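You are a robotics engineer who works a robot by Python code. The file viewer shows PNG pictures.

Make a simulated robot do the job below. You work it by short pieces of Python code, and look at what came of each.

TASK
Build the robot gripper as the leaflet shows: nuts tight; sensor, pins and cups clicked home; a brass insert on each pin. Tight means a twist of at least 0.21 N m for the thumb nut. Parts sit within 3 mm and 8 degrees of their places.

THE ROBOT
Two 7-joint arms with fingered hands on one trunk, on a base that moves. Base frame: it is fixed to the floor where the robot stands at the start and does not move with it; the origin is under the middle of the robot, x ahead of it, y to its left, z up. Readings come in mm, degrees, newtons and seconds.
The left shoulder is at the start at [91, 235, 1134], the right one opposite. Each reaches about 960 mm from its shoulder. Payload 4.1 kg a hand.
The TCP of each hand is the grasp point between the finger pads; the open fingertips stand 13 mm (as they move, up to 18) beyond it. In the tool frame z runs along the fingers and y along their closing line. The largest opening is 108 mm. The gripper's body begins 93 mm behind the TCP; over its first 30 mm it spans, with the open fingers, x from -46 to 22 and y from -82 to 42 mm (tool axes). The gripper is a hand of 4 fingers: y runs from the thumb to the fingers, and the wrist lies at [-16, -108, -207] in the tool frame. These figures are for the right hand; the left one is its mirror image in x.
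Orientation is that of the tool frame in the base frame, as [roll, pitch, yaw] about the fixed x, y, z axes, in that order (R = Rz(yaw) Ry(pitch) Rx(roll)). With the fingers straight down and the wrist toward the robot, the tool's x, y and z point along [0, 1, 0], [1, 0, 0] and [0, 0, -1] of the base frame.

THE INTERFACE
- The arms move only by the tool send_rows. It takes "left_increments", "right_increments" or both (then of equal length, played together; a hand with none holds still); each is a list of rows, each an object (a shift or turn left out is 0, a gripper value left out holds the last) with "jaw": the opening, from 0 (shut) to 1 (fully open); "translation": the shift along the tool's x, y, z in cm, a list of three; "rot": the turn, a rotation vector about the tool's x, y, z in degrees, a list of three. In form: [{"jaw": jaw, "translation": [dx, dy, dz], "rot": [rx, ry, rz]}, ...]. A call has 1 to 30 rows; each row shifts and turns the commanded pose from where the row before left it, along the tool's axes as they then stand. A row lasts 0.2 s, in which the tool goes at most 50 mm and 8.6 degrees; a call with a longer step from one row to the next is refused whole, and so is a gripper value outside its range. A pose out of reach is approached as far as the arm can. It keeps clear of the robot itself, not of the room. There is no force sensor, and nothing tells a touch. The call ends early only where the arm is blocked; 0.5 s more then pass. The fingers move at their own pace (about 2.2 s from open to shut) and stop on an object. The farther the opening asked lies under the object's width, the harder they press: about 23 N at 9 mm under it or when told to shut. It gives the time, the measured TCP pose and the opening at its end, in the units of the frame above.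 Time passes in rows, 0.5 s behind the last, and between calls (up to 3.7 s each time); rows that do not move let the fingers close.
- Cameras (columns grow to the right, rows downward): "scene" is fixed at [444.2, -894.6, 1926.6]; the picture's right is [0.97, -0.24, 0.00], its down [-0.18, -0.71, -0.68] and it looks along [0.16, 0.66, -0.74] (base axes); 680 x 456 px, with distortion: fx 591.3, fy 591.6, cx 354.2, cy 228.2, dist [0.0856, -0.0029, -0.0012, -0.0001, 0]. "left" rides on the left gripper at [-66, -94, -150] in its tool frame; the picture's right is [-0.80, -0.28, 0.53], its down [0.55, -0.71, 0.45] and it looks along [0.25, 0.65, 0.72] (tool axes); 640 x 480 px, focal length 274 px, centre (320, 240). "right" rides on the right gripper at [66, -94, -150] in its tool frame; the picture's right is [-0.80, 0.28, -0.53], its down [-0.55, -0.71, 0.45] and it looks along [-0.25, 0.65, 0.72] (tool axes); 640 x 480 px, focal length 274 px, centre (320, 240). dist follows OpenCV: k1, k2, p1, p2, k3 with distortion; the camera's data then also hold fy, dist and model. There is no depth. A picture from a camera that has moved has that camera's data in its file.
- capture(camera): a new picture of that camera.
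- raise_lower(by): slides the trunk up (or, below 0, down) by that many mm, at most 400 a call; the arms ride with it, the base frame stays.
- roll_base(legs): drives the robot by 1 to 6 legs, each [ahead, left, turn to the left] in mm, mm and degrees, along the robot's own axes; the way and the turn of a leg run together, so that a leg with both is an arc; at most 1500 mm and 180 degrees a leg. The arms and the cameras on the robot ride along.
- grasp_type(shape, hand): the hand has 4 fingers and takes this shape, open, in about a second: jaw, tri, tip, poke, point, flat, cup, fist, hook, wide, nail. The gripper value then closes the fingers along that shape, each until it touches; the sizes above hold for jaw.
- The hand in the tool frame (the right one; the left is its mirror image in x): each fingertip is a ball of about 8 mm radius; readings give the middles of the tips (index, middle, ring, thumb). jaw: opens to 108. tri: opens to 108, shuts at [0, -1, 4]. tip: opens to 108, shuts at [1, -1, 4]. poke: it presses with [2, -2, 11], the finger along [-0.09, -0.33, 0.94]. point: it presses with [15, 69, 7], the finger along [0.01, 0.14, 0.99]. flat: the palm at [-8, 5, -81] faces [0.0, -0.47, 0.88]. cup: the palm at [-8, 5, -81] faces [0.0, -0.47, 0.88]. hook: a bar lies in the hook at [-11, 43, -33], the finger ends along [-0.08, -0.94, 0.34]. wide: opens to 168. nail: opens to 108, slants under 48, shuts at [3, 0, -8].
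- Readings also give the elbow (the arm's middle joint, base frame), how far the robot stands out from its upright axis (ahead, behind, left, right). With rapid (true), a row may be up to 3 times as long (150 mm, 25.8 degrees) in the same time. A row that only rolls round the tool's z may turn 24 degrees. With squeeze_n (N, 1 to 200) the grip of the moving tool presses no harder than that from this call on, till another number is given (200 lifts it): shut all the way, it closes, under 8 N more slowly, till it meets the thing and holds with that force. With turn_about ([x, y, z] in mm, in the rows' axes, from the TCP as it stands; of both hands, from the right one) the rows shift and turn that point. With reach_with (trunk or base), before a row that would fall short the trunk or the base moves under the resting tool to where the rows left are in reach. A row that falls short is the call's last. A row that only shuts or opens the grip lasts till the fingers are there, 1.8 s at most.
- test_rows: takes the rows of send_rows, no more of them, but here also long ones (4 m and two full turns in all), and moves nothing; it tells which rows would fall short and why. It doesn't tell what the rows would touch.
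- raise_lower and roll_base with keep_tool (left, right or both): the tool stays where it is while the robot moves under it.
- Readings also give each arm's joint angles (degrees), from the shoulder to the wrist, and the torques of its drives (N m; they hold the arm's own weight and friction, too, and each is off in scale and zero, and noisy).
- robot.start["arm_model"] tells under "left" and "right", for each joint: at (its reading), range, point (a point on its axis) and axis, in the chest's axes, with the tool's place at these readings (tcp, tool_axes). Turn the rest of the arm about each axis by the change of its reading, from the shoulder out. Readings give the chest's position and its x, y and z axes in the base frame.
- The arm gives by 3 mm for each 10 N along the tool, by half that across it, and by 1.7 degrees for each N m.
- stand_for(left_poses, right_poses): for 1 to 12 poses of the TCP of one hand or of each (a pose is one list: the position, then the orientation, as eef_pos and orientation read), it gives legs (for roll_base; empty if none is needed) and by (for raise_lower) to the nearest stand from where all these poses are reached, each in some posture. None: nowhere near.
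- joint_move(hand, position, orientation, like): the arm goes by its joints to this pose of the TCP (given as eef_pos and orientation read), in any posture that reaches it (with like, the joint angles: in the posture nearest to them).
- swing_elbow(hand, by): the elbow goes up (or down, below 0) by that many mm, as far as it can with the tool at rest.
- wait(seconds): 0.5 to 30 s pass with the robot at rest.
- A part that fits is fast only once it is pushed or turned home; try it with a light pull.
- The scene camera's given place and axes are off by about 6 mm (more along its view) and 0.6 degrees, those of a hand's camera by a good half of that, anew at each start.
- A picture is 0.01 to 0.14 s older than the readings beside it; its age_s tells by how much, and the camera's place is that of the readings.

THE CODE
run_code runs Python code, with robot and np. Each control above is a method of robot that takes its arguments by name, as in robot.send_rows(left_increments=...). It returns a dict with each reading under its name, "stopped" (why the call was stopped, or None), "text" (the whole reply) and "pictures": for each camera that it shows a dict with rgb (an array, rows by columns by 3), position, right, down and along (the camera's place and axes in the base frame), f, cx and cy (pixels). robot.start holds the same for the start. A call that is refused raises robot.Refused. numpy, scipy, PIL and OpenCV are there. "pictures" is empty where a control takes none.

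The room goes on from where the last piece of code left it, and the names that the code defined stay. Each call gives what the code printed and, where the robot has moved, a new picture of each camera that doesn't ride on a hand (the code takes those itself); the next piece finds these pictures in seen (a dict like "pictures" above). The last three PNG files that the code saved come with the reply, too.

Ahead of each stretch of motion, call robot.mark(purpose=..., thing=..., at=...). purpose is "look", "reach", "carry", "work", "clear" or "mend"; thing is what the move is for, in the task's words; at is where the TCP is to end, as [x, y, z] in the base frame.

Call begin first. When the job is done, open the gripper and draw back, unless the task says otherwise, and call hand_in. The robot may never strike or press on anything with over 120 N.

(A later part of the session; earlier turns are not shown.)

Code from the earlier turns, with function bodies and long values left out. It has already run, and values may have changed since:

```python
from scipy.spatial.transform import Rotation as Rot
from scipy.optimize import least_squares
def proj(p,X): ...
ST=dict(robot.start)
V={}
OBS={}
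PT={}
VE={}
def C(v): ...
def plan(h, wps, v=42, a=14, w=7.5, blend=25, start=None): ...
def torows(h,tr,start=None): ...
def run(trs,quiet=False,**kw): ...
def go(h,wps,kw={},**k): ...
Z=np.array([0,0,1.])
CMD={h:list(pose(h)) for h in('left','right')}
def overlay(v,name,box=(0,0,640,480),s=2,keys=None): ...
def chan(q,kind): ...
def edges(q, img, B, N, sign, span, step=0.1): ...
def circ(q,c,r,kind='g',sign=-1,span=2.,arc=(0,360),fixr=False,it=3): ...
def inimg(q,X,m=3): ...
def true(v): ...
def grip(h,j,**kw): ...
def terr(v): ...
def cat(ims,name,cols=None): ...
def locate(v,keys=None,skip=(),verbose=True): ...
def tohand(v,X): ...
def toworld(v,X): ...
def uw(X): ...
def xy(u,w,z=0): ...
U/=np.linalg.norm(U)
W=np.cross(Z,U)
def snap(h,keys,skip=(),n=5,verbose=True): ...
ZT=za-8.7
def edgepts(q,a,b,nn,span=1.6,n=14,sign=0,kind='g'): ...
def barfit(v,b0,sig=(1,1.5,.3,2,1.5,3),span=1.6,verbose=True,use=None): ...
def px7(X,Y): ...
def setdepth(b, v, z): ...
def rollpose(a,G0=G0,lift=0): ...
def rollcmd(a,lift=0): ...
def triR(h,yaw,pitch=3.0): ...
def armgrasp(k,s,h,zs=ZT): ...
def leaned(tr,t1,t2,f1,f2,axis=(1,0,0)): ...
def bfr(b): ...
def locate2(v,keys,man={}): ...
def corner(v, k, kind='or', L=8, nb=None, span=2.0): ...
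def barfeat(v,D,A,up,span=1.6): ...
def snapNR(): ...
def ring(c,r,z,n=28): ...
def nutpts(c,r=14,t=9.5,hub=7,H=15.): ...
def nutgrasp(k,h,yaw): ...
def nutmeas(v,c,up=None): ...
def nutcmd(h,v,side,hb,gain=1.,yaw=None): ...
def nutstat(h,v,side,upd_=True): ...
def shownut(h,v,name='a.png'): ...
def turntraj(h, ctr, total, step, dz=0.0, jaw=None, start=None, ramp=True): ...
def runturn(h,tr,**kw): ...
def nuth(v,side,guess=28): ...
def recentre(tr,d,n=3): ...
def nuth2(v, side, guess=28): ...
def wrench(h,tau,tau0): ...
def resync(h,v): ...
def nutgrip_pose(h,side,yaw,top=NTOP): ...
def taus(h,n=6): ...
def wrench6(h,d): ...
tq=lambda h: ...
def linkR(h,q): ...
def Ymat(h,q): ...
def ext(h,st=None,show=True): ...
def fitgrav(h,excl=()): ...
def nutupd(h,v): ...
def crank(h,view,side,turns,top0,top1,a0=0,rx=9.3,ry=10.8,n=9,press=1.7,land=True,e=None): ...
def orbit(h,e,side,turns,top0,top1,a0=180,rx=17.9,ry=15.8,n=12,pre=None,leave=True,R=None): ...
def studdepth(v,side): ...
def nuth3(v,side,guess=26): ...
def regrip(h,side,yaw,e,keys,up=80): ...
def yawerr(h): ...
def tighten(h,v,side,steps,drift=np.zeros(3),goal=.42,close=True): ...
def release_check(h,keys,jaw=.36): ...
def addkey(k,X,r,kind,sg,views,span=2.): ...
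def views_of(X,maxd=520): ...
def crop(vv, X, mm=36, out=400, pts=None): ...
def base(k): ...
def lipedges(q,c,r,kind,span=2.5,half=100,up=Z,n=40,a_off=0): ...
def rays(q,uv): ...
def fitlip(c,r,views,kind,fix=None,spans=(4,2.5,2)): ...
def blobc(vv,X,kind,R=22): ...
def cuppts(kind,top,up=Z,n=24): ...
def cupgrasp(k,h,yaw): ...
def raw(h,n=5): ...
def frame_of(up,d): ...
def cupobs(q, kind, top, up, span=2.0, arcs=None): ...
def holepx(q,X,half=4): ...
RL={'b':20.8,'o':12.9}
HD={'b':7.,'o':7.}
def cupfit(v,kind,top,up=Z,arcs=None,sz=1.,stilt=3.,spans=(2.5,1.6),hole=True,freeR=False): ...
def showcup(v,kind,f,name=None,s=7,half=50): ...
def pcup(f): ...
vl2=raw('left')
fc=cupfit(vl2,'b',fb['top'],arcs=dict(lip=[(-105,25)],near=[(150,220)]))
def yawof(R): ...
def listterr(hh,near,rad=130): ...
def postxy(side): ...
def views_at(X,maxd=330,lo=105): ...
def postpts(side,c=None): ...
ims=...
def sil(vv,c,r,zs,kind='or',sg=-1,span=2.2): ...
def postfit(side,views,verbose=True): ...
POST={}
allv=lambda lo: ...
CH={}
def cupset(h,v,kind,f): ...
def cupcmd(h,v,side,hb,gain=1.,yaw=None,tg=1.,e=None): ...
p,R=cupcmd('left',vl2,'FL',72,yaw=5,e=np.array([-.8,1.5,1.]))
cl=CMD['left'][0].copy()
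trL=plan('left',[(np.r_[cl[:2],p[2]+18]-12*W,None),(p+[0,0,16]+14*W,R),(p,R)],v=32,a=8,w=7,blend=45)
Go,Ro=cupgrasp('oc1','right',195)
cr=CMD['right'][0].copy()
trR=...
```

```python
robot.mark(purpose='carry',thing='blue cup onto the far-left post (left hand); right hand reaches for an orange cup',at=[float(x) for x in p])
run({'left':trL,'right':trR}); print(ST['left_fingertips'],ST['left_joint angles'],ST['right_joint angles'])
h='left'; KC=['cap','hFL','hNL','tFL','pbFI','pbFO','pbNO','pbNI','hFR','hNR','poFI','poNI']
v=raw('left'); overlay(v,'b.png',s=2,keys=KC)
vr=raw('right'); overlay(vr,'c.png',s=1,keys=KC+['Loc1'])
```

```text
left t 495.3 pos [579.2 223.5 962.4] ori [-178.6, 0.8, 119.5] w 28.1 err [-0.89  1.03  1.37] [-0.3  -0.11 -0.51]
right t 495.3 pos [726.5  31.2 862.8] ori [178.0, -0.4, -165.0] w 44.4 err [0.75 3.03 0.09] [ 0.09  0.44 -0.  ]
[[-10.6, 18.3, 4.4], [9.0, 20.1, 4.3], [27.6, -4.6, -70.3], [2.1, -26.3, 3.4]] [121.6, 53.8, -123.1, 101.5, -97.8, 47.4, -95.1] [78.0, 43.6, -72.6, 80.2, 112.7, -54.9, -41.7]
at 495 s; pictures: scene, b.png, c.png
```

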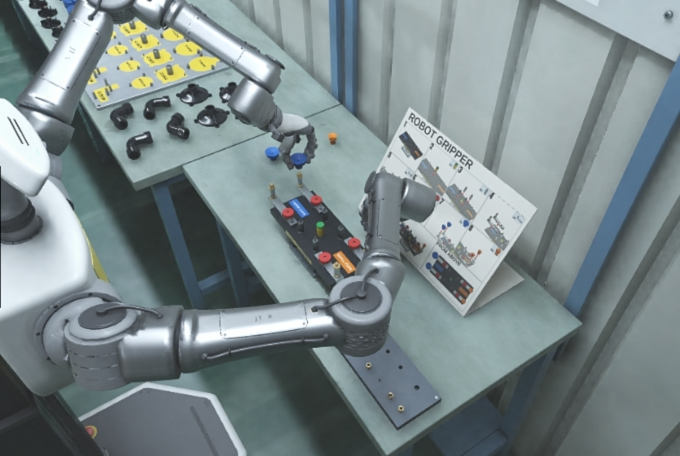

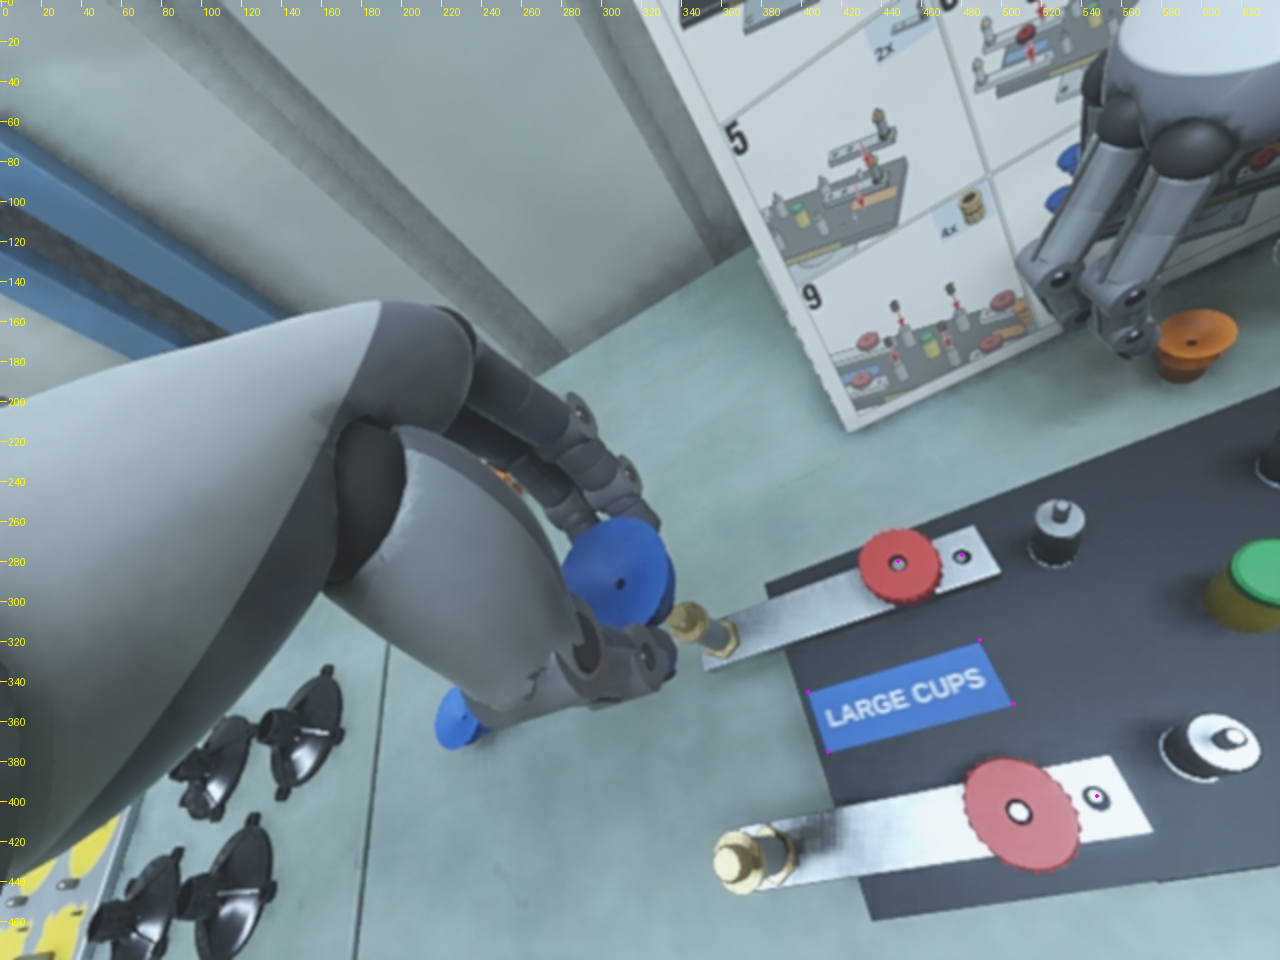

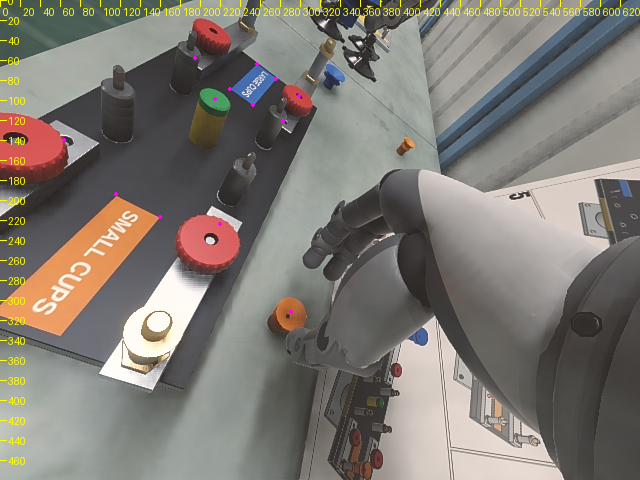

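```python
KC=['hFL','hNL','tFL','pbFI','pbFO','pbNO','pbNI']
locate(v,KC); locate(vr,['cap','poFI','poNI','pbFI','pbFO','pbNO','pbNI','tFL'])
ARC={'left':dict(lip=[(-105,20)],near=[(150,220)]),'right':dict(lip=[(-20,105)],near=[(140,210)])}
def cupstat(h,v,side,set_=False,**k):
    n=CH[h]; t0=toworld(v,n['top']); u0=true(v)[1]@n['up']; f=cupfit(v,n['kind'],t0,u0,arcs=k.pop('arcs',ARC[h]),**k)
    b0=t0-28*u0; b=f['top']-28*f['up']
    print('bottom pred',(uw(b0)-uw(POST[side])).round(2),'meas',(uw(b)-uw(POST[side])).round(2),'tilt',np.degrees([f['up']@U,f['up']@W]).round(1),'top moved',(uw(f['top'])-uw(t0)).round(2),'res',round(f['res'],2))
    if set_: cupset(h,v,n['kind'],f)
    return f
f=cupstat(h,v,'FL')
for s_ in ['FL','NL']:
    g=circ(C(v),POST[s_]+[0,0,45],8,'or',-1,span=1.5); print(s_,uw(g[0]).round(2),g[1:])
g=circ(C(vr),POST['FR']+[0,0,45],8,'or',-1,span=1.5); print('FR',uw(g[0]).round(2),g[1:])
P=np.r_[cuppts('b',f['top'],f['up']),postpts('FL',POST['FL'])]
cat([showcup(v,'b',f),crop(v,POST['FL']+[0,0,62],24,700,P),crop(vr,POST['FL']+[0,0,68],40,700,P),crop(v,POST['NL']+[0,0,45],16,700,postpts('NL',POST['NL']))],'a.png',2)
```

```text
L191 located (7, 0.14) ['hFL', 'hNL', 'tFL', 'pbFI', 'pbFO', 'pbNO', 'pbNI'] true-cmd [-0.51  0.9   2.17] [-0.38 -0.08 -0.55]
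R192 located (8, 0.22) ['cap', 'tFL', 'poFI', 'poNI', 'pbFI', 'pbFO', 'pbNO', 'pbNI'] true-cmd [-0.14  3.99 -0.77] [-0.04  0.44 -0.06]
bottom pred [ 0.64  0.06 73.17] meas [ 0.84 -0.31 74.04] tilt [ 0.7 -0.4] top moved [ 0.56 -0.6   0.87] res 0.08
FL [-163.69   39.47   45.  ] (np.float64(8.296682623634325), 0.38794029830080756, np.float64(1.0))
NL [-165.07  -38.4    45.  ] (np.float64(8.188958757514214), 0.09871219971618928, np.float64(1.0))
FR [135.01  40.61  45.  ] (np.float64(8.536147817512555), 0.11642437520650972, np.float64(0.75))
at 495 s; pictures: a.png
```

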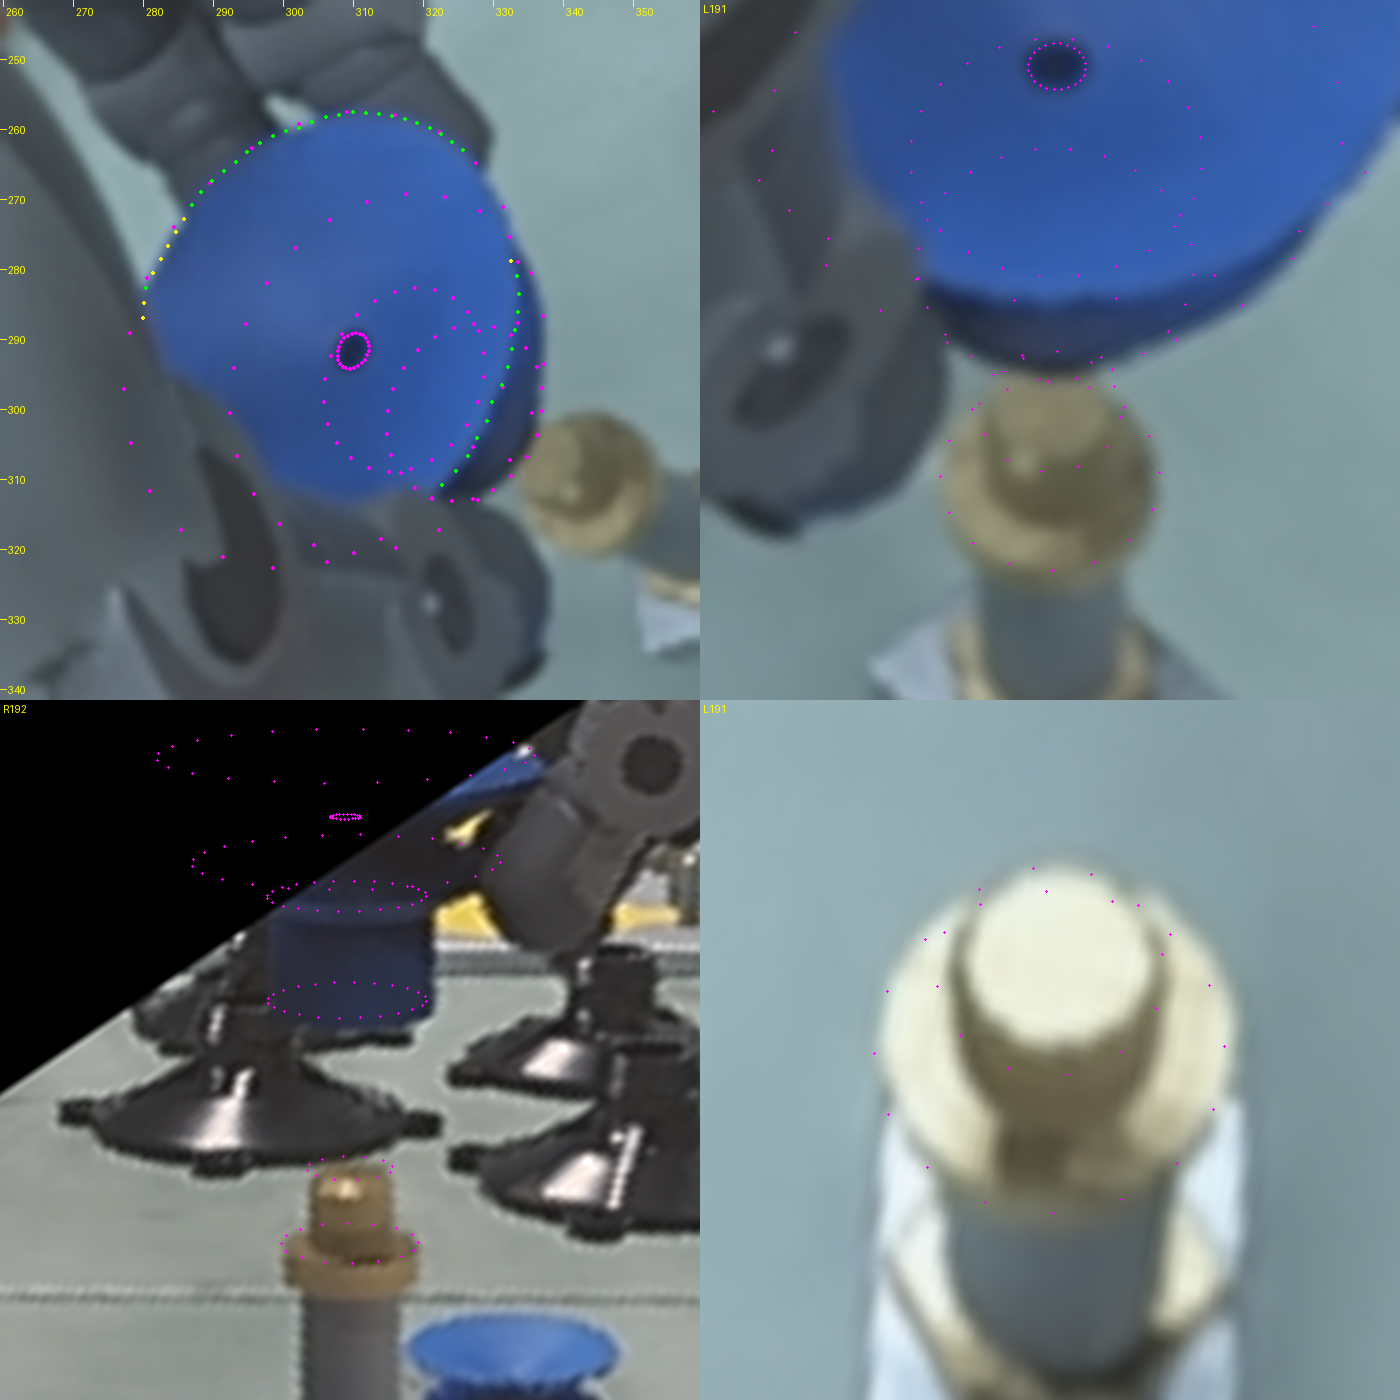

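```python
c,Rn=cupcmd(h,v,'FL',56,gain=.9,tg=.5); c0=CMD[h][0]
go(h,[(np.r_[c[:2],c0[2]-5],Rn),(c,Rn)],v=7,a=3.5,blend=2)
v=snap(h,KC); f=cupstat(h,v,'FL'); vr=snap('right',['cap','poFI','poNI','pbFI','pbFO','pbNO','pbNI','tFL'])
def cupP(h,v,side): n=CH[h]; return np.r_[cuppts(n['kind'],toworld(v,n['top']),true(v)[1]@n['up']),postpts(side,POST[side])]
P=cupP(h,v,'FL'); cat([showcup(v,'b',f),crop(vr,POST['FL']+[0,0,60],30,700,P)],'a.png',2); print(ext(h))
```

```text
left t 496.8 pos [579.1 223.4 945.4] ori [-178.6, 0.8, 119.5] w 28.7 err [-0.74  0.41  1.54] [-0.3  -0.08 -0.51]
L193 located (7, 0.14) ['hFL', 'hNL', 'tFL', 'pbFI', 'pbFO', 'pbNO', 'pbNI'] true-cmd [-0.6   1.82  1.52] [-0.35 -0.09 -0.53]
bottom pred [-0.84  0.23 55.35] meas [-0.75 -0.21 56.52] tilt [0.9 0.3] top moved [ 0.49 -0.3   1.16] res 0.06
R194 located (8, 0.22) ['cap', 'tFL', 'poFI', 'poNI', 'pbFI', 'pbFO', 'pbNO', 'pbNI'] true-cmd [-0.16  4.   -0.74] [-0.03  0.43 -0.05]
[ 0.29 -0.67  0.29 -0.03]
at 497 s; pictures: scene, a.png
```

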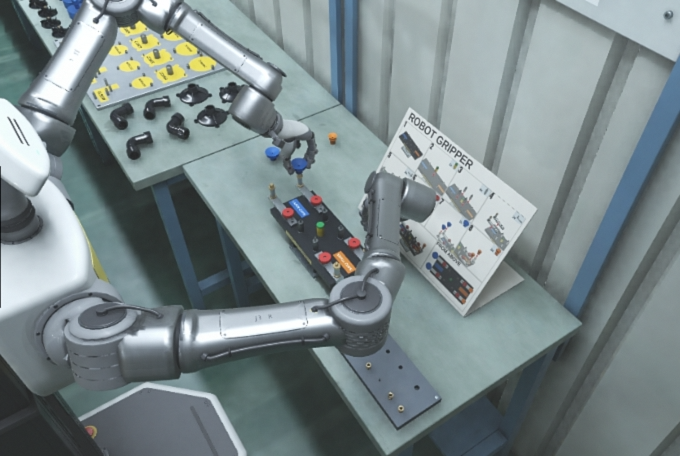

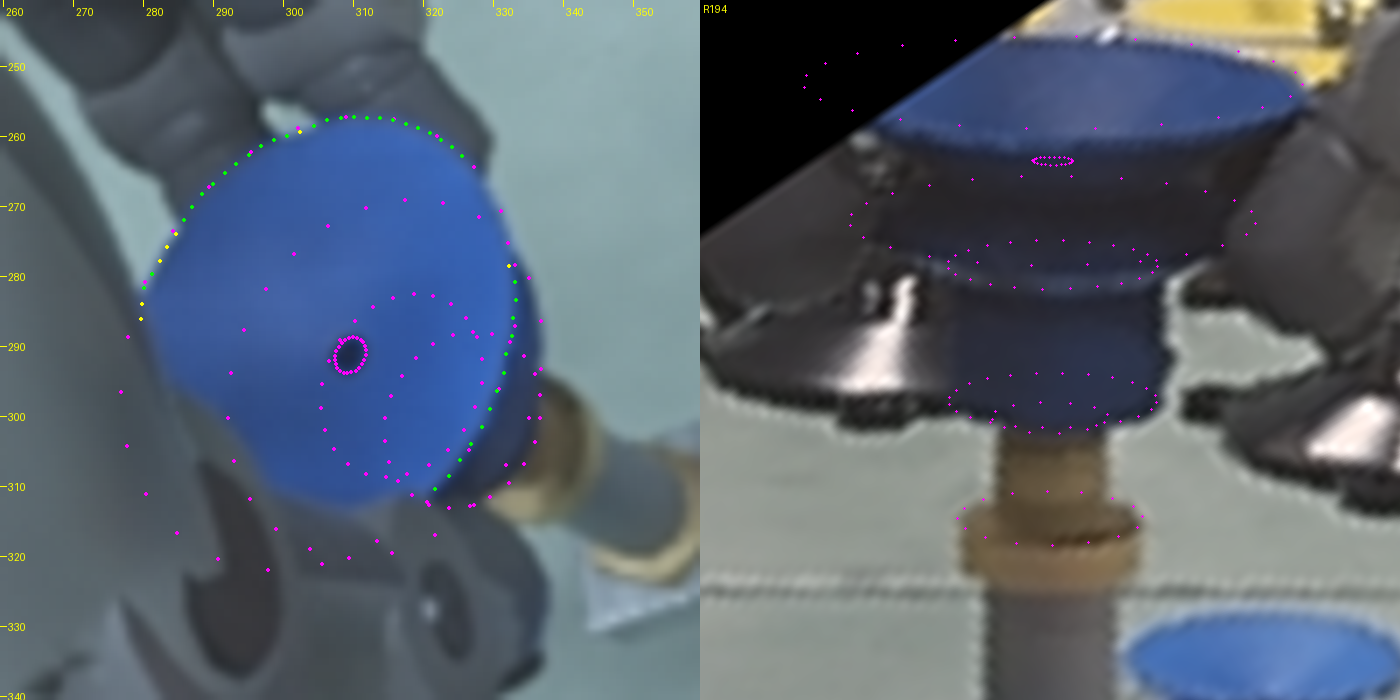

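```python
c0,Rc=CMD[h]; d=.65*U-.45*W
run({h:[(c0+d+[0,0,-.5],Rc,0.),(c0+d+[0,0,-2.5],Rc,0.),(c0+d+[0,0,-5],Rc,0.)]})
KR4=['cap','poFI','poNI','pbFI','pbFO','pbNO','pbNI','tFL']
v=snap(h,KC); f=cupstat(h,v,'FL'); vr=snap('right',KR4,verbose=False)
P=cupP(h,v,'FL'); cat([showcup(v,'b',f),crop(vr,POST['FL']+[0,0,60],30,700,P)],'a.png',2); print(ext(h),ST['left_fingertips'])
```

```text
left t 497.9 pos [576.9 223.8 940.3] ori [-178.6, 0.8, 119.5] w 28.7 err [-2.74  1.58  1.44] [-0.3  -0.08 -0.51]
L195 located (7, 0.14) ['hFL', 'hNL', 'tFL', 'pbFI', 'pbFO', 'pbNO', 'pbNI'] true-cmd [-0.16  1.3   1.69] [-0.38 -0.11 -0.54]
bottom pred [ 0.46  0.03 50.52] meas [ 0.46 -0.36 51.55] tilt [0.8 0.3] top moved [ 0.41 -0.21  1.02] res 0.07
[ 0.23  0.45 -1.76  0.05] [[-9.6, 19.3, 4.2], [9.6, 22.2, 3.4], [27.6, -4.6, -70.3], [2.4, -24.6, 2.9]]
at 498 s; pictures: scene, a.png
```

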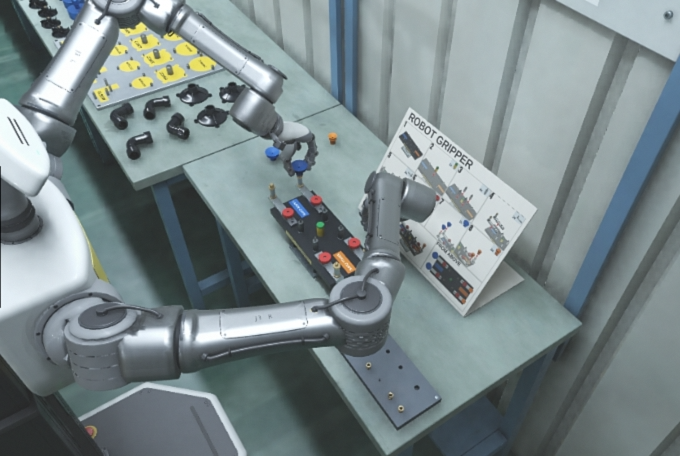

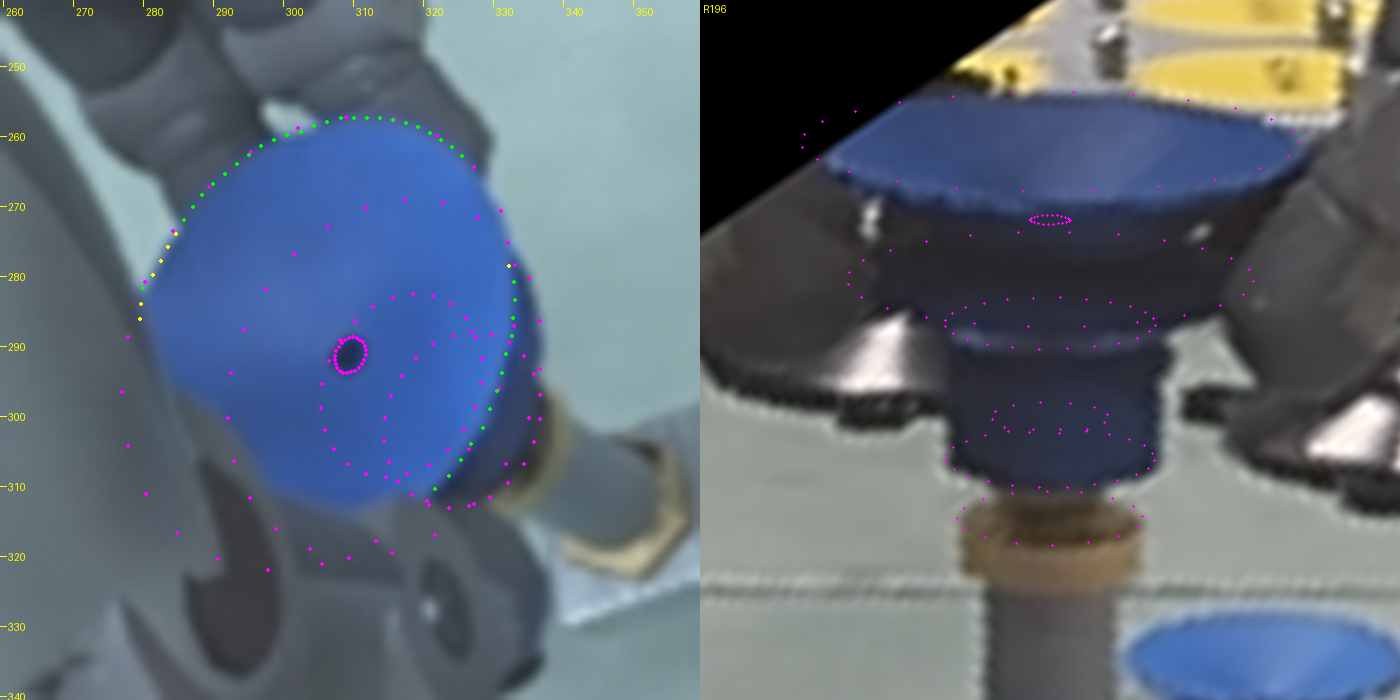

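```python
c0,Rc=CMD[h]; d=-.3*U
robot.mark(purpose='work',thing='press the blue cup home',at=[float(x) for x in c0+[0,0,-5]])
run({h:[(c0+d+[0,0,-z],Rc,0.) for z in (2,4.5,6.5,8.5,10,10.8)]},squeeze_n=20)
v=snap(h,KC); f=cupstat(h,v,'FL',sz=3); vr=snap('right',KR4,verbose=False)
P=cupP(h,v,'FL'); cat([showcup(v,'b',f),crop(vr,POST['FL']+[0,0,60],30,700,P)],'a.png',2); print(ext(h),ST['left_fingertips'])
```

```text
left t 499.6 pos [578.4 224.2 933.4] ori [-178.5, 0.8, 119.6] w 27.3 err [-1.13  1.7   5.34] [-0.35  0.01 -0.42]
L197 located (7, 0.17) ['hFL', 'hNL', 'tFL', 'pbFI', 'pbFO', 'pbNO', 'pbNI'] true-cmd [0.22 1.2  5.59] [-0.39 -0.16 -0.53]
bottom pred [ 0.39  0.37 43.62] meas [ 0.7  -0.33 45.82] tilt [-0.6 -0.2] top moved [ 0.05 -0.75  2.2 ] res 0.08
[-0.09  1.57 -9.89 -0.06] [[-9.4, 16.5, 4.0], [8.5, 20.4, 4.0], [27.6, -4.6, -70.3], [2.4, -24.6, 2.9]]
at 500 s; pictures: scene, a.png
```

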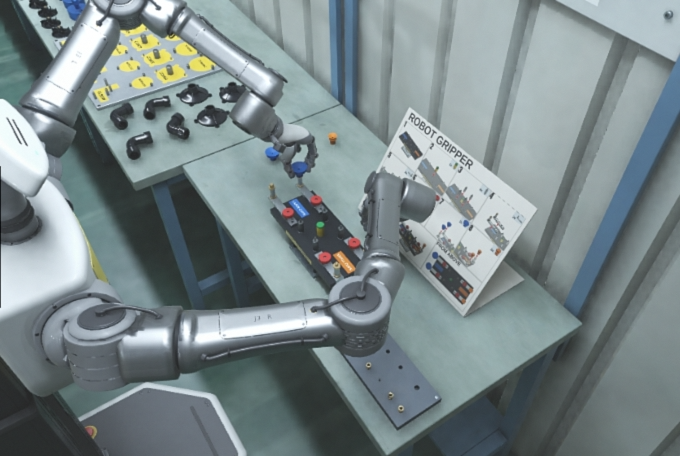

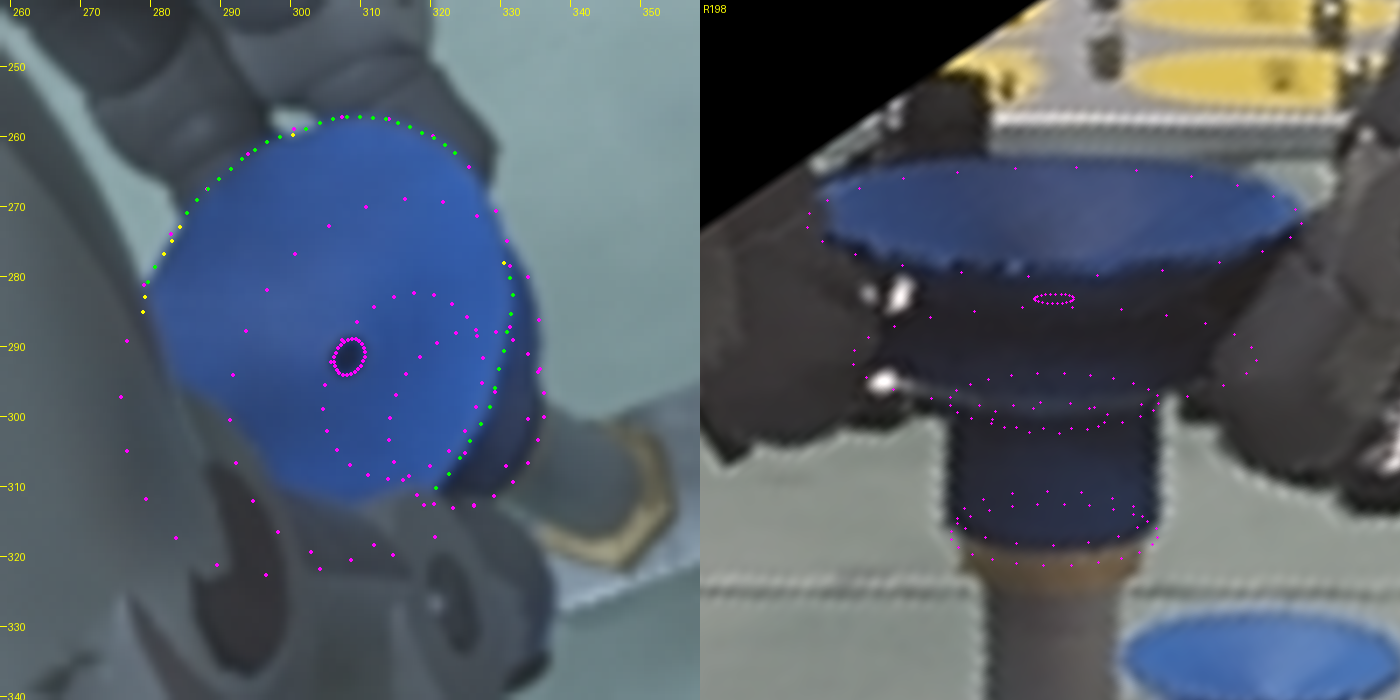

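```python
vseat=vr; c0,Rc=CMD[h]
robot.mark(purpose='work',thing='light pull on the blue cup',at=[float(x) for x in c0+[0,0,6]])
run({h:[(c0+[0,0,z],Rc,0.) for z in (2.5,5,7)]})
v=snap(h,KC); f=cupstat(h,v,'FL',sz=3); vr=snap('right',KR4,verbose=False)
cat([crop(vseat,POST['FL']+[0,0,56],24,700),crop(vr,POST['FL']+[0,0,56],24,700)],'a.png',2); print(ext(h),ST['left_fingertips'])
```

```text
left t 500.7 pos [579.5 224.  934.5] ori [-178.5, 0.8, 119.7] w 26.1 err [-0.03  1.5  -0.56] [-0.35  0.01 -0.32]
L199 located (7, 0.17) ['hFL', 'hNL', 'tFL', 'pbFI', 'pbFO', 'pbNO', 'pbNI'] true-cmd [-0.07  1.3  -0.31] [-0.41 -0.02 -0.48]
bottom pred [ 0.19  0.08 44.72] meas [ 0.39 -0.21 45.72] tilt [-0.1 -0. ] top moved [ 0.15 -0.34  1.01] res 0.06
[ 0.24 -0.35  5.1  -0.05] [[-10.0, 17.1, 3.8], [8.5, 20.4, 4.0], [27.6, -4.6, -70.3], [2.4, -24.6, 2.9]]
at 501 s; pictures: scene, a.png
```

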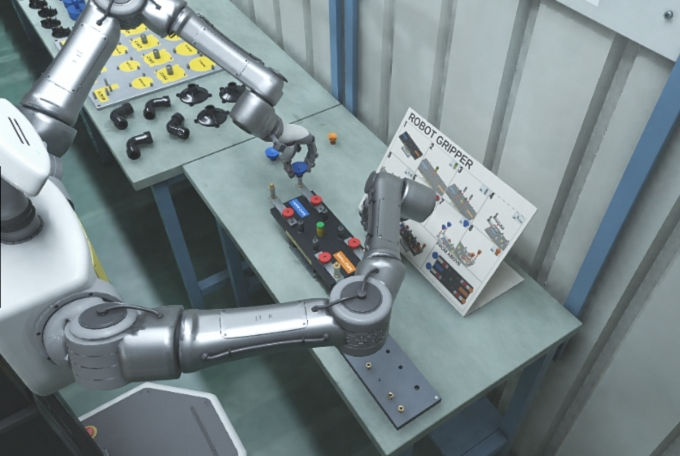

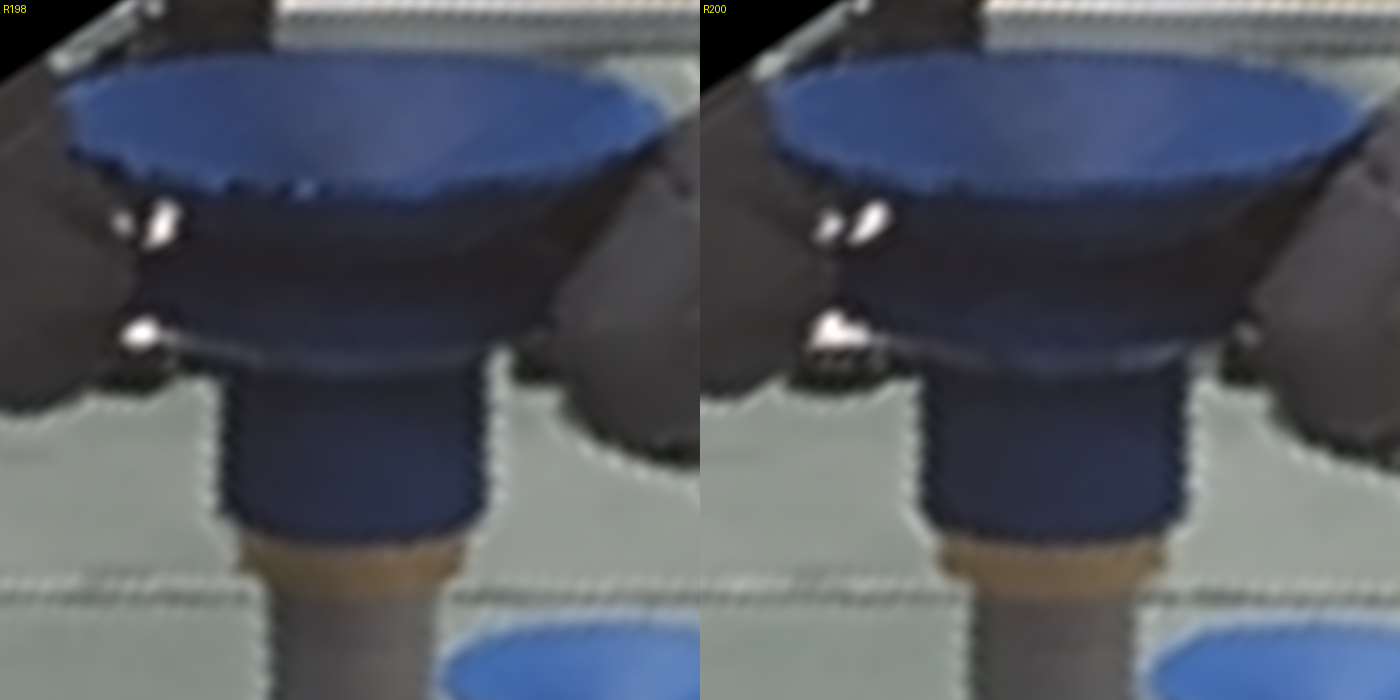

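```python
print(proj(C(vr),POST['NL']+np.array([[0,0,45],[0,0,54],[0,0,73]])))
Gc,Rc2=cupgrasp('bc1','left',135); cl,Rl=CMD['left']
trL=[(cl+[0,0,-1.2],Rl,.52)]*1
trL2=plan('left',[(cl+[0,0,46],None,.54),(np.r_[Gc[:2]+40*U[:2],955],Rc2,.58),(Gc+[0,0,42]-[-.3,1.3,.8],None,.58)],v=36,a=11,blend=26,start=trL[-1])
print(len(trL2),robot.test_rows(left_increments=torows('left',trL+trL2))['text'][:200],[uw(x[0]).round().tolist() for x in trL2])
q=C('L191'); print(uw(PT['Lbc1']),fitlip(PT['Lbc1'],21,['L169','L191'],'blue',fix=(ZT+28,21,np.array([30,.01])))[0]-PT['Lbc1'])
```

```text
[[257.63 -11.09]
 [261.34 -22.25]
 [269.83 -47.79]]
13 every row is in reach
left fingertips at the last pose, as now bent (base frame): [[551.0, 443.0, 861.0], [539.0, 458.0, 861.0], [506.0, 452.0, 935.0], [512.0, 421.0, 861.0]] [[-161.0, 43.0, 74.0], [-162.0, 43.0, 94.0], [-176.0, 45.0, 108.0], [-207.0, 50.0, 104.0], [-239.0, 55.0, 100.0], [-271.0, 60.0, 95.0], [-304.0, 65.0, 90.0], [-333.0, 69.0, 82.0], [-351.0, 70.0, 59.0], [-363.0, 70.0, 32.0], [-372.0, 70.0, 12.0], [-377.0, 70.0, -0.0], [-379.0, 70.0, -5.0]]
[-381.01   69.62  -41.18] [-0.13 -1.06 -0.  ]
at 501 s; pictures: scene
```

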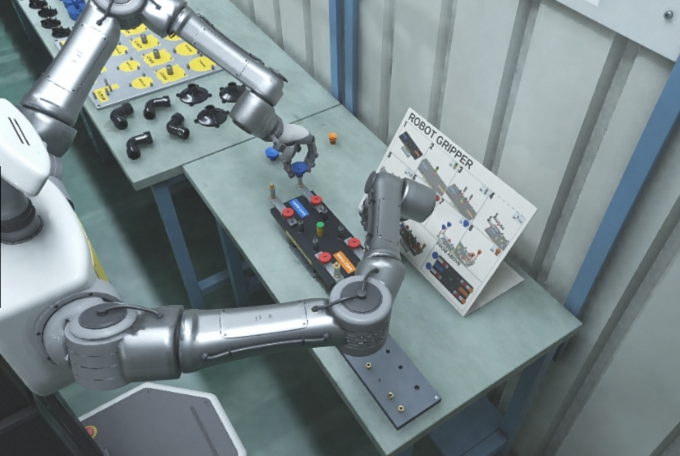

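```python
fo=cupfit(vr,'o',PT['Loc1'],sz=.3,stilt=.01,freeR=True,arcs=dict(lip=[(-75,100)],near=[(160,230)])); pcup(fo); showcup(vr,'o',fo,'c.png',s=10,half=35)
PT['Loc1']=np.r_[fo['top'][:2],ZT+28]; Go,Ro=cupgrasp('oc1','right',195); Go[2]+=.8
c=Go-terr(vr); c0=CMD['right'][0]; print(uw(Go),c-c0)
trR=plan('right',[(np.r_[c[:2],c0[2]-8],None,.4),(c,None,.38)],v=10,a=6,blend=4)
assert abs(fo['R']-12.9)<.4 and np.linalg.norm((c-c0)[:2])<4
robot.mark(purpose='clear',thing='blue cup on the far-left post',at=[float(x) for x in cl])
run({'left':[(cl,Rl,.52)]},quiet=True)
trL2=plan('left',[(cl+[0,0,46],None,.54),(np.r_[Gc[:2]+30*U[:2],955],Rc2,.58),(Gc+[0,0,42]-[-.3,1.8,.8],None,.58)],v=36,a=11,blend=26)
robot.mark(purpose='reach',thing='second blue cup (left hand); orange cup (right hand)',at=[float(x) for x in Gc])
run({'left':trL2,'right':trR})
vl=raw('left'); fa=cupfit(vl,'b',PT['Lbc1'],sz=.7,stilt=.01,spans=(4,2.5,1.6),arcs=dict(lip=[(-110,100)],near=[(150,210)])); pcup(fa); print(terr(vl),ST['left_joint angles'])
vr=snap('right',['cap','poFI','poNI']); fo2=cupfit(vr,'o',PT['Loc1'],sz=.5,stilt=.01,freeR=True,arcs=dict(lip=[(-30,105)],near=[(140,210)])); pcup(fo2); print(tohand(vr,fo2['top']))
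cat([showcup(vl,'b',fa),showcup(vr,'o',fo2)],'a.png'); overlay(vr,'b.png',s=1,keys=KR4)
```

```text
top [ 69.97 115.78 -41.17] tilt [0. 0.] R 12.89 hd 6.89 res 0.08 [0.06 0.1 ]
[ 69.72 114.8  -45.57] [  0.73  -2.28 -37.41]
left t 505.4 pos [530.1 436.1 864.9] ori [178.3, 0.4, 134.7] w 61.4 err [-0.63  0.46 -0.01] [-0.35 -0.21 -0.3 ]
right t 505.4 pos [727.3  30.6 825.2] ori [178.3, -0.5, -164.9] w 42.2 err [ 0.82  4.71 -0.1 ] [-0.23  0.46  0.1 ]
top [-380.72   69.26  -41.65] tilt [ 0. -0.] R 20.85 hd 6.9 res 0.05 [0.03 0.  ]
[-1.    0.97 -0.22] [104.5, 69.7, -123.2, 95.6, -114.9, 44.3, -92.2]
R202 located (3, 0.43) ['cap', 'poFI', 'poNI'] true-cmd [ 0.17  3.74 -0.44] [-0.28  0.38  0.02]
top [ 70.02 115.5  -41.17] tilt [0. 0.] R 12.82 hd 7.1 res 0.04 [0.01 0.02]
[-0.63  0.34 -4.05]
at 505 s; pictures: scene, c.png, a.png, b.png
```

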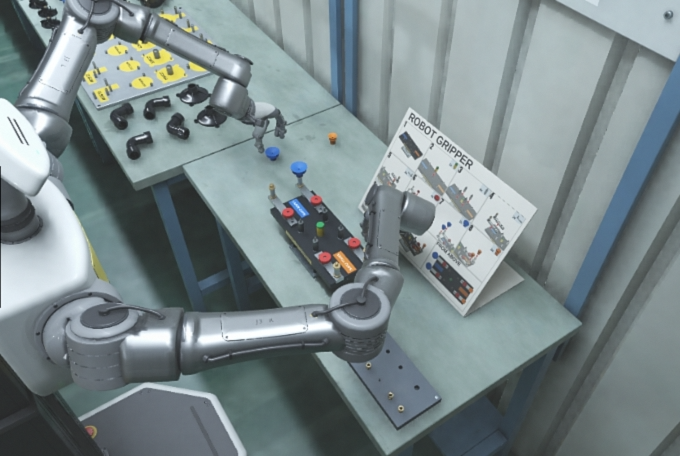

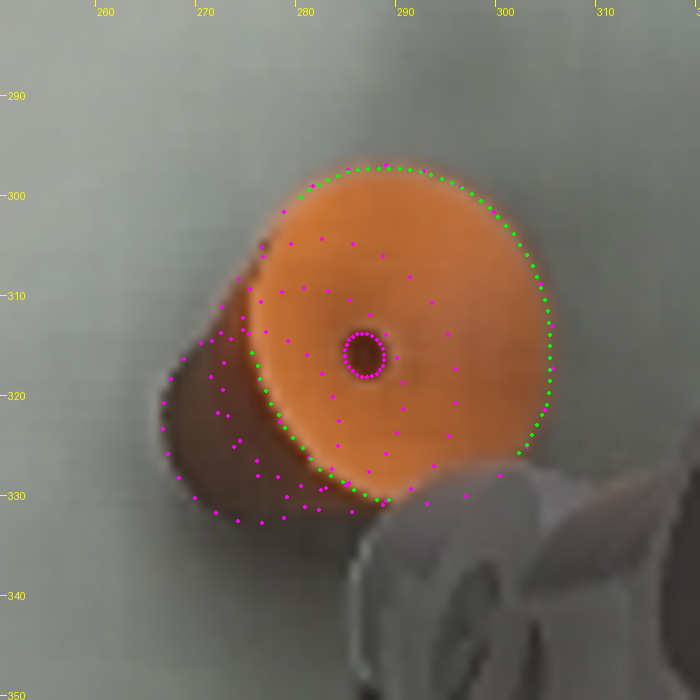

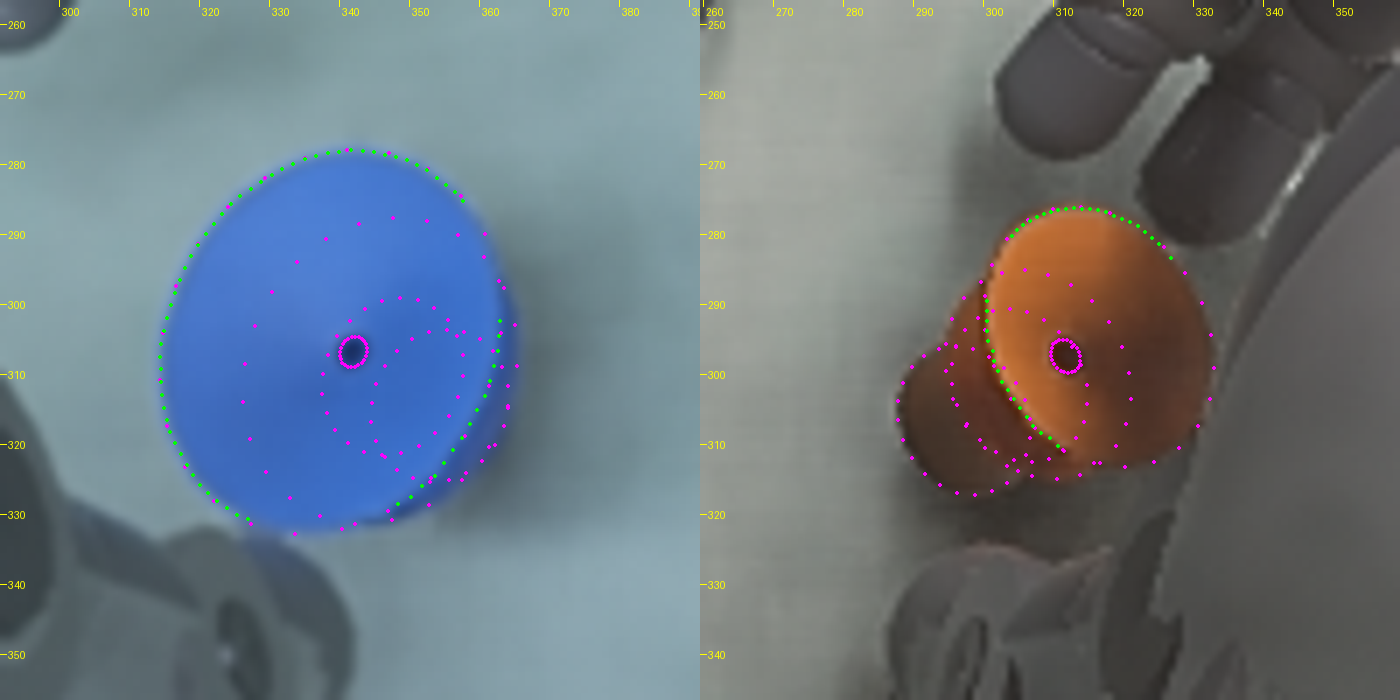

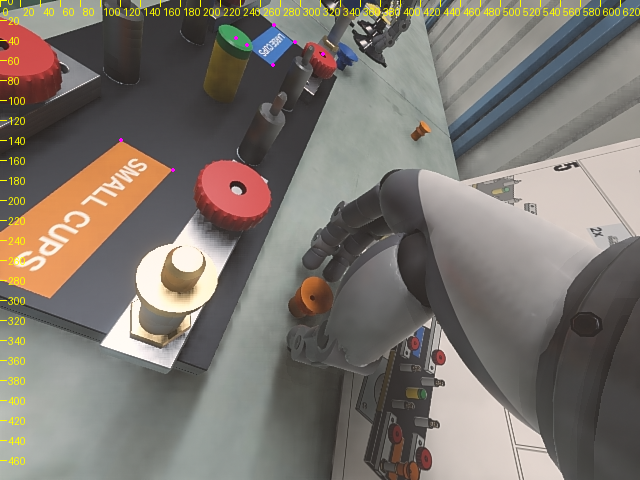

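```python
Rn=RcL=Rc2; G=fa['top']-Rn@[1.7,-2.3,-5.6]; c=G-terr(vl)-[0,0,.6]; c0=CMD['left'][0]
trL=plan('left',[(np.r_[c[:2],c0[2]-8],None,.56),(c,None,.55)],v=10,a=6,blend=4)
cr,Rr=CMD['right']; d=Rr@[0,1.2,.3]; trR=[(cr+d,Rr,.38)]*2+[(cr+d,Rr,0.)]*5
run({'left':trL,'right':trR},squeeze_n=14); print(ST['right_fingertips'])
vl=raw('left'); fb=cupfit(vl,'b',fa['top'],sz=.7,stilt=.01,spans=(4,2.5,1.6),arcs=dict(lip=[(-110,20)],near=[(140,220)])); pcup(fb); print(tohand(vl,fb['top']),terr(vl))
vr=snap('right',['cap','poFI','poNI']); RL['o']=12.85; HD['o']=7.
fo3=cupfit(vr,'o',fo2['top'],sz=.7,arcs=dict(lip=[(-10,105)],near=[(140,200)],stem=[(110,230)])); pcup(fo3); print(tohand(vr,fo3['top']))
cat([showcup(vl,'b',fb),showcup(vr,'o',fo3)],'a.png')
```

```text
left t 507.3 pos [533.1 437.5 822.1] ori [178.3, 0.5, 134.7] w 60.4 err [-0.21  0.29 -0.42] [-0.43 -0.28 -0.3 ]
right t 507.3 pos [728.1  30.2 827. ] ori [178.3, -0.5, -164.9] w 16.8 err [1.93 3.14 1.96] [-0.23  0.46  0.1 ]
[[9.1, 12.0, 5.1], [-10.1, 13.8, 3.7], [-26.9, -7.3, -62.0], [-1.0, -19.0, 2.9]]
top [-380.37   68.65  -41.74] tilt [ 0. -0.] R 20.85 hd 6.9 res 0.08 [0.13 0.01]
[ 1.98 -3.45 -6.55] [-0.38  1.   -0.6 ]
R204 located (3, 0.41) ['cap', 'poFI', 'poNI'] true-cmd [0.76 3.66 0.04] [-0.31  0.32  0.03]
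top [ 70.91 116.56 -40.95] tilt [ 1.1 -0.2] R 12.85 hd 7.0 res 0.06 [ 0.18 -0.02]
[-1.23 -1.44 -4.09]
at 507 s; pictures: scene, a.png
```

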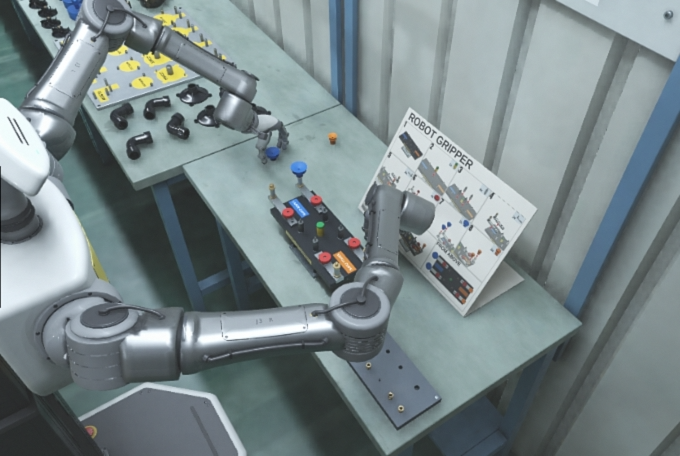

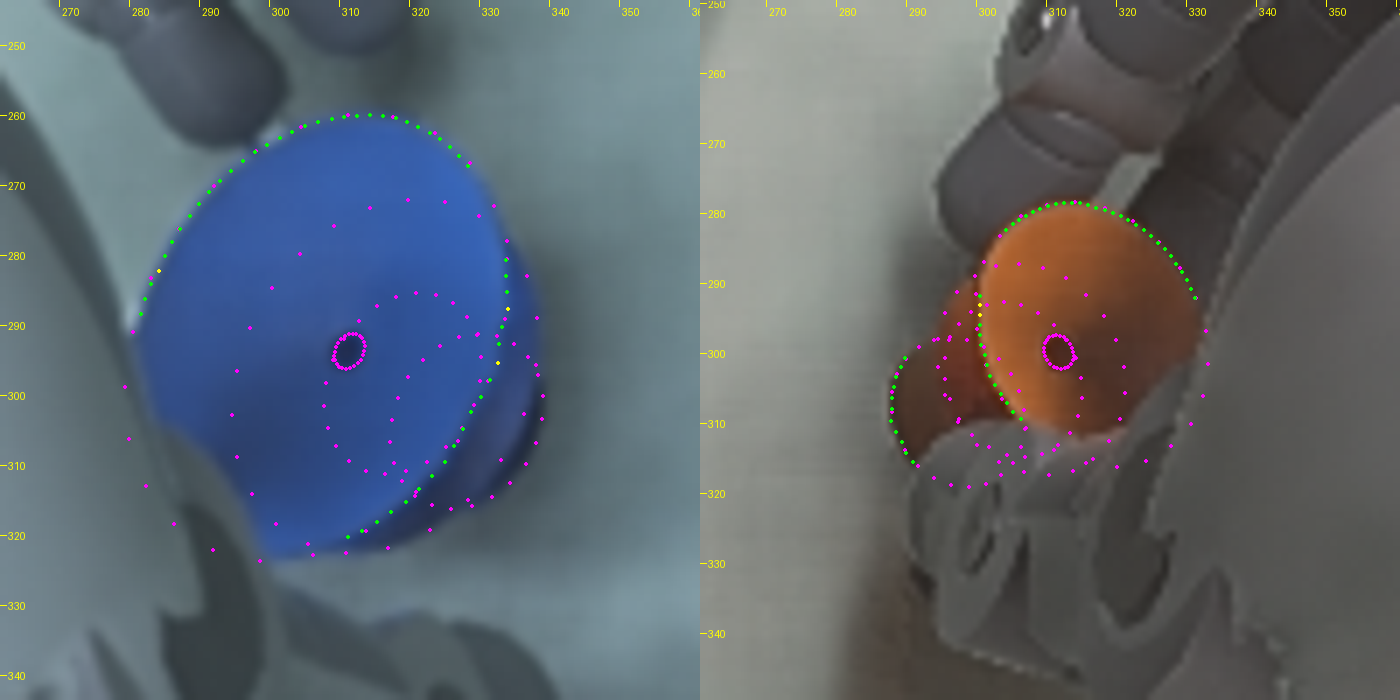

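```python
cupset('right',vr,'o',fo3); vro=vr
grip('left',0.,squeeze_n=14)
t_,Rt=true(vl); vl2=raw('left'); VE[vl2]=np.r_[t_-V[vl2]['tcp'],np.degrees(Rot.from_matrix(Rt@V[vl2]['Rt'].T).as_rotvec())]
fc=cupfit(vl2,'b',fb['top'],sz=.7,arcs=ARC['left']); pcup(fc); print(tohand(vl2,fc['top']),true(vl2)[1].T@fc['up']); showcup(vl2,'b',fc,'a.png'); cupset('left',vl2,'b',fc)
p,R=cupcmd('left',vl2,'NL',72,yaw=15,e=np.array([-.6,2.,1.5])); cl=CMD['left'][0].copy()
trL=plan('left',[(np.r_[cl[:2],p[2]+18]+10*U,None),(p+[0,0,16]-14*U-4*W,R),(p,R)],v=32,a=8,w=7,blend=45)
print(len(trL),robot.test_rows(left_increments=torows('left',trL))['text'][:22],[uw(x[0]).round().tolist() for x in trL])
```

```text
grip 28.7 [[-8.8, 19.7, 4.2], [10.4, 20.4, 4.9], [26.0, -6.4, -61.0], [1.2, -26.8, 3.1]]
top [-380.26   68.86  -41.46] tilt [-0.1  1. ] R 20.85 hd 6.9 res 0.08 [ 0.11 -0.03]
[ 1.78 -3.29 -6.82] [-0.01  0.05 -1.  ]
17 every row is in reach
 [[-378.0, 73.0, -40.0], [-378.0, 73.0, -25.0], [-376.0, 73.0, -2.0], [-374.0, 73.0, 29.0], [-372.0, 73.0, 59.0], [-368.0, 71.0, 86.0], [-355.0, 64.0, 103.0], [-334.0, 52.0, 109.0], [-308.0, 37.0, 109.0], [-281.0, 22.0, 109.0], [-255.0, 6.0, 109.0], [-228.0, -9.0, 108.0], [-204.0, -23.0, 108.0], [-185.0, -34.0, 108.0], [-172.0, -37.0, 102.0], [-166.0, -36.0, 95.0], [-163.0, -35.0, 92.0]]
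at 509 s; pictures: scene, a.png
```

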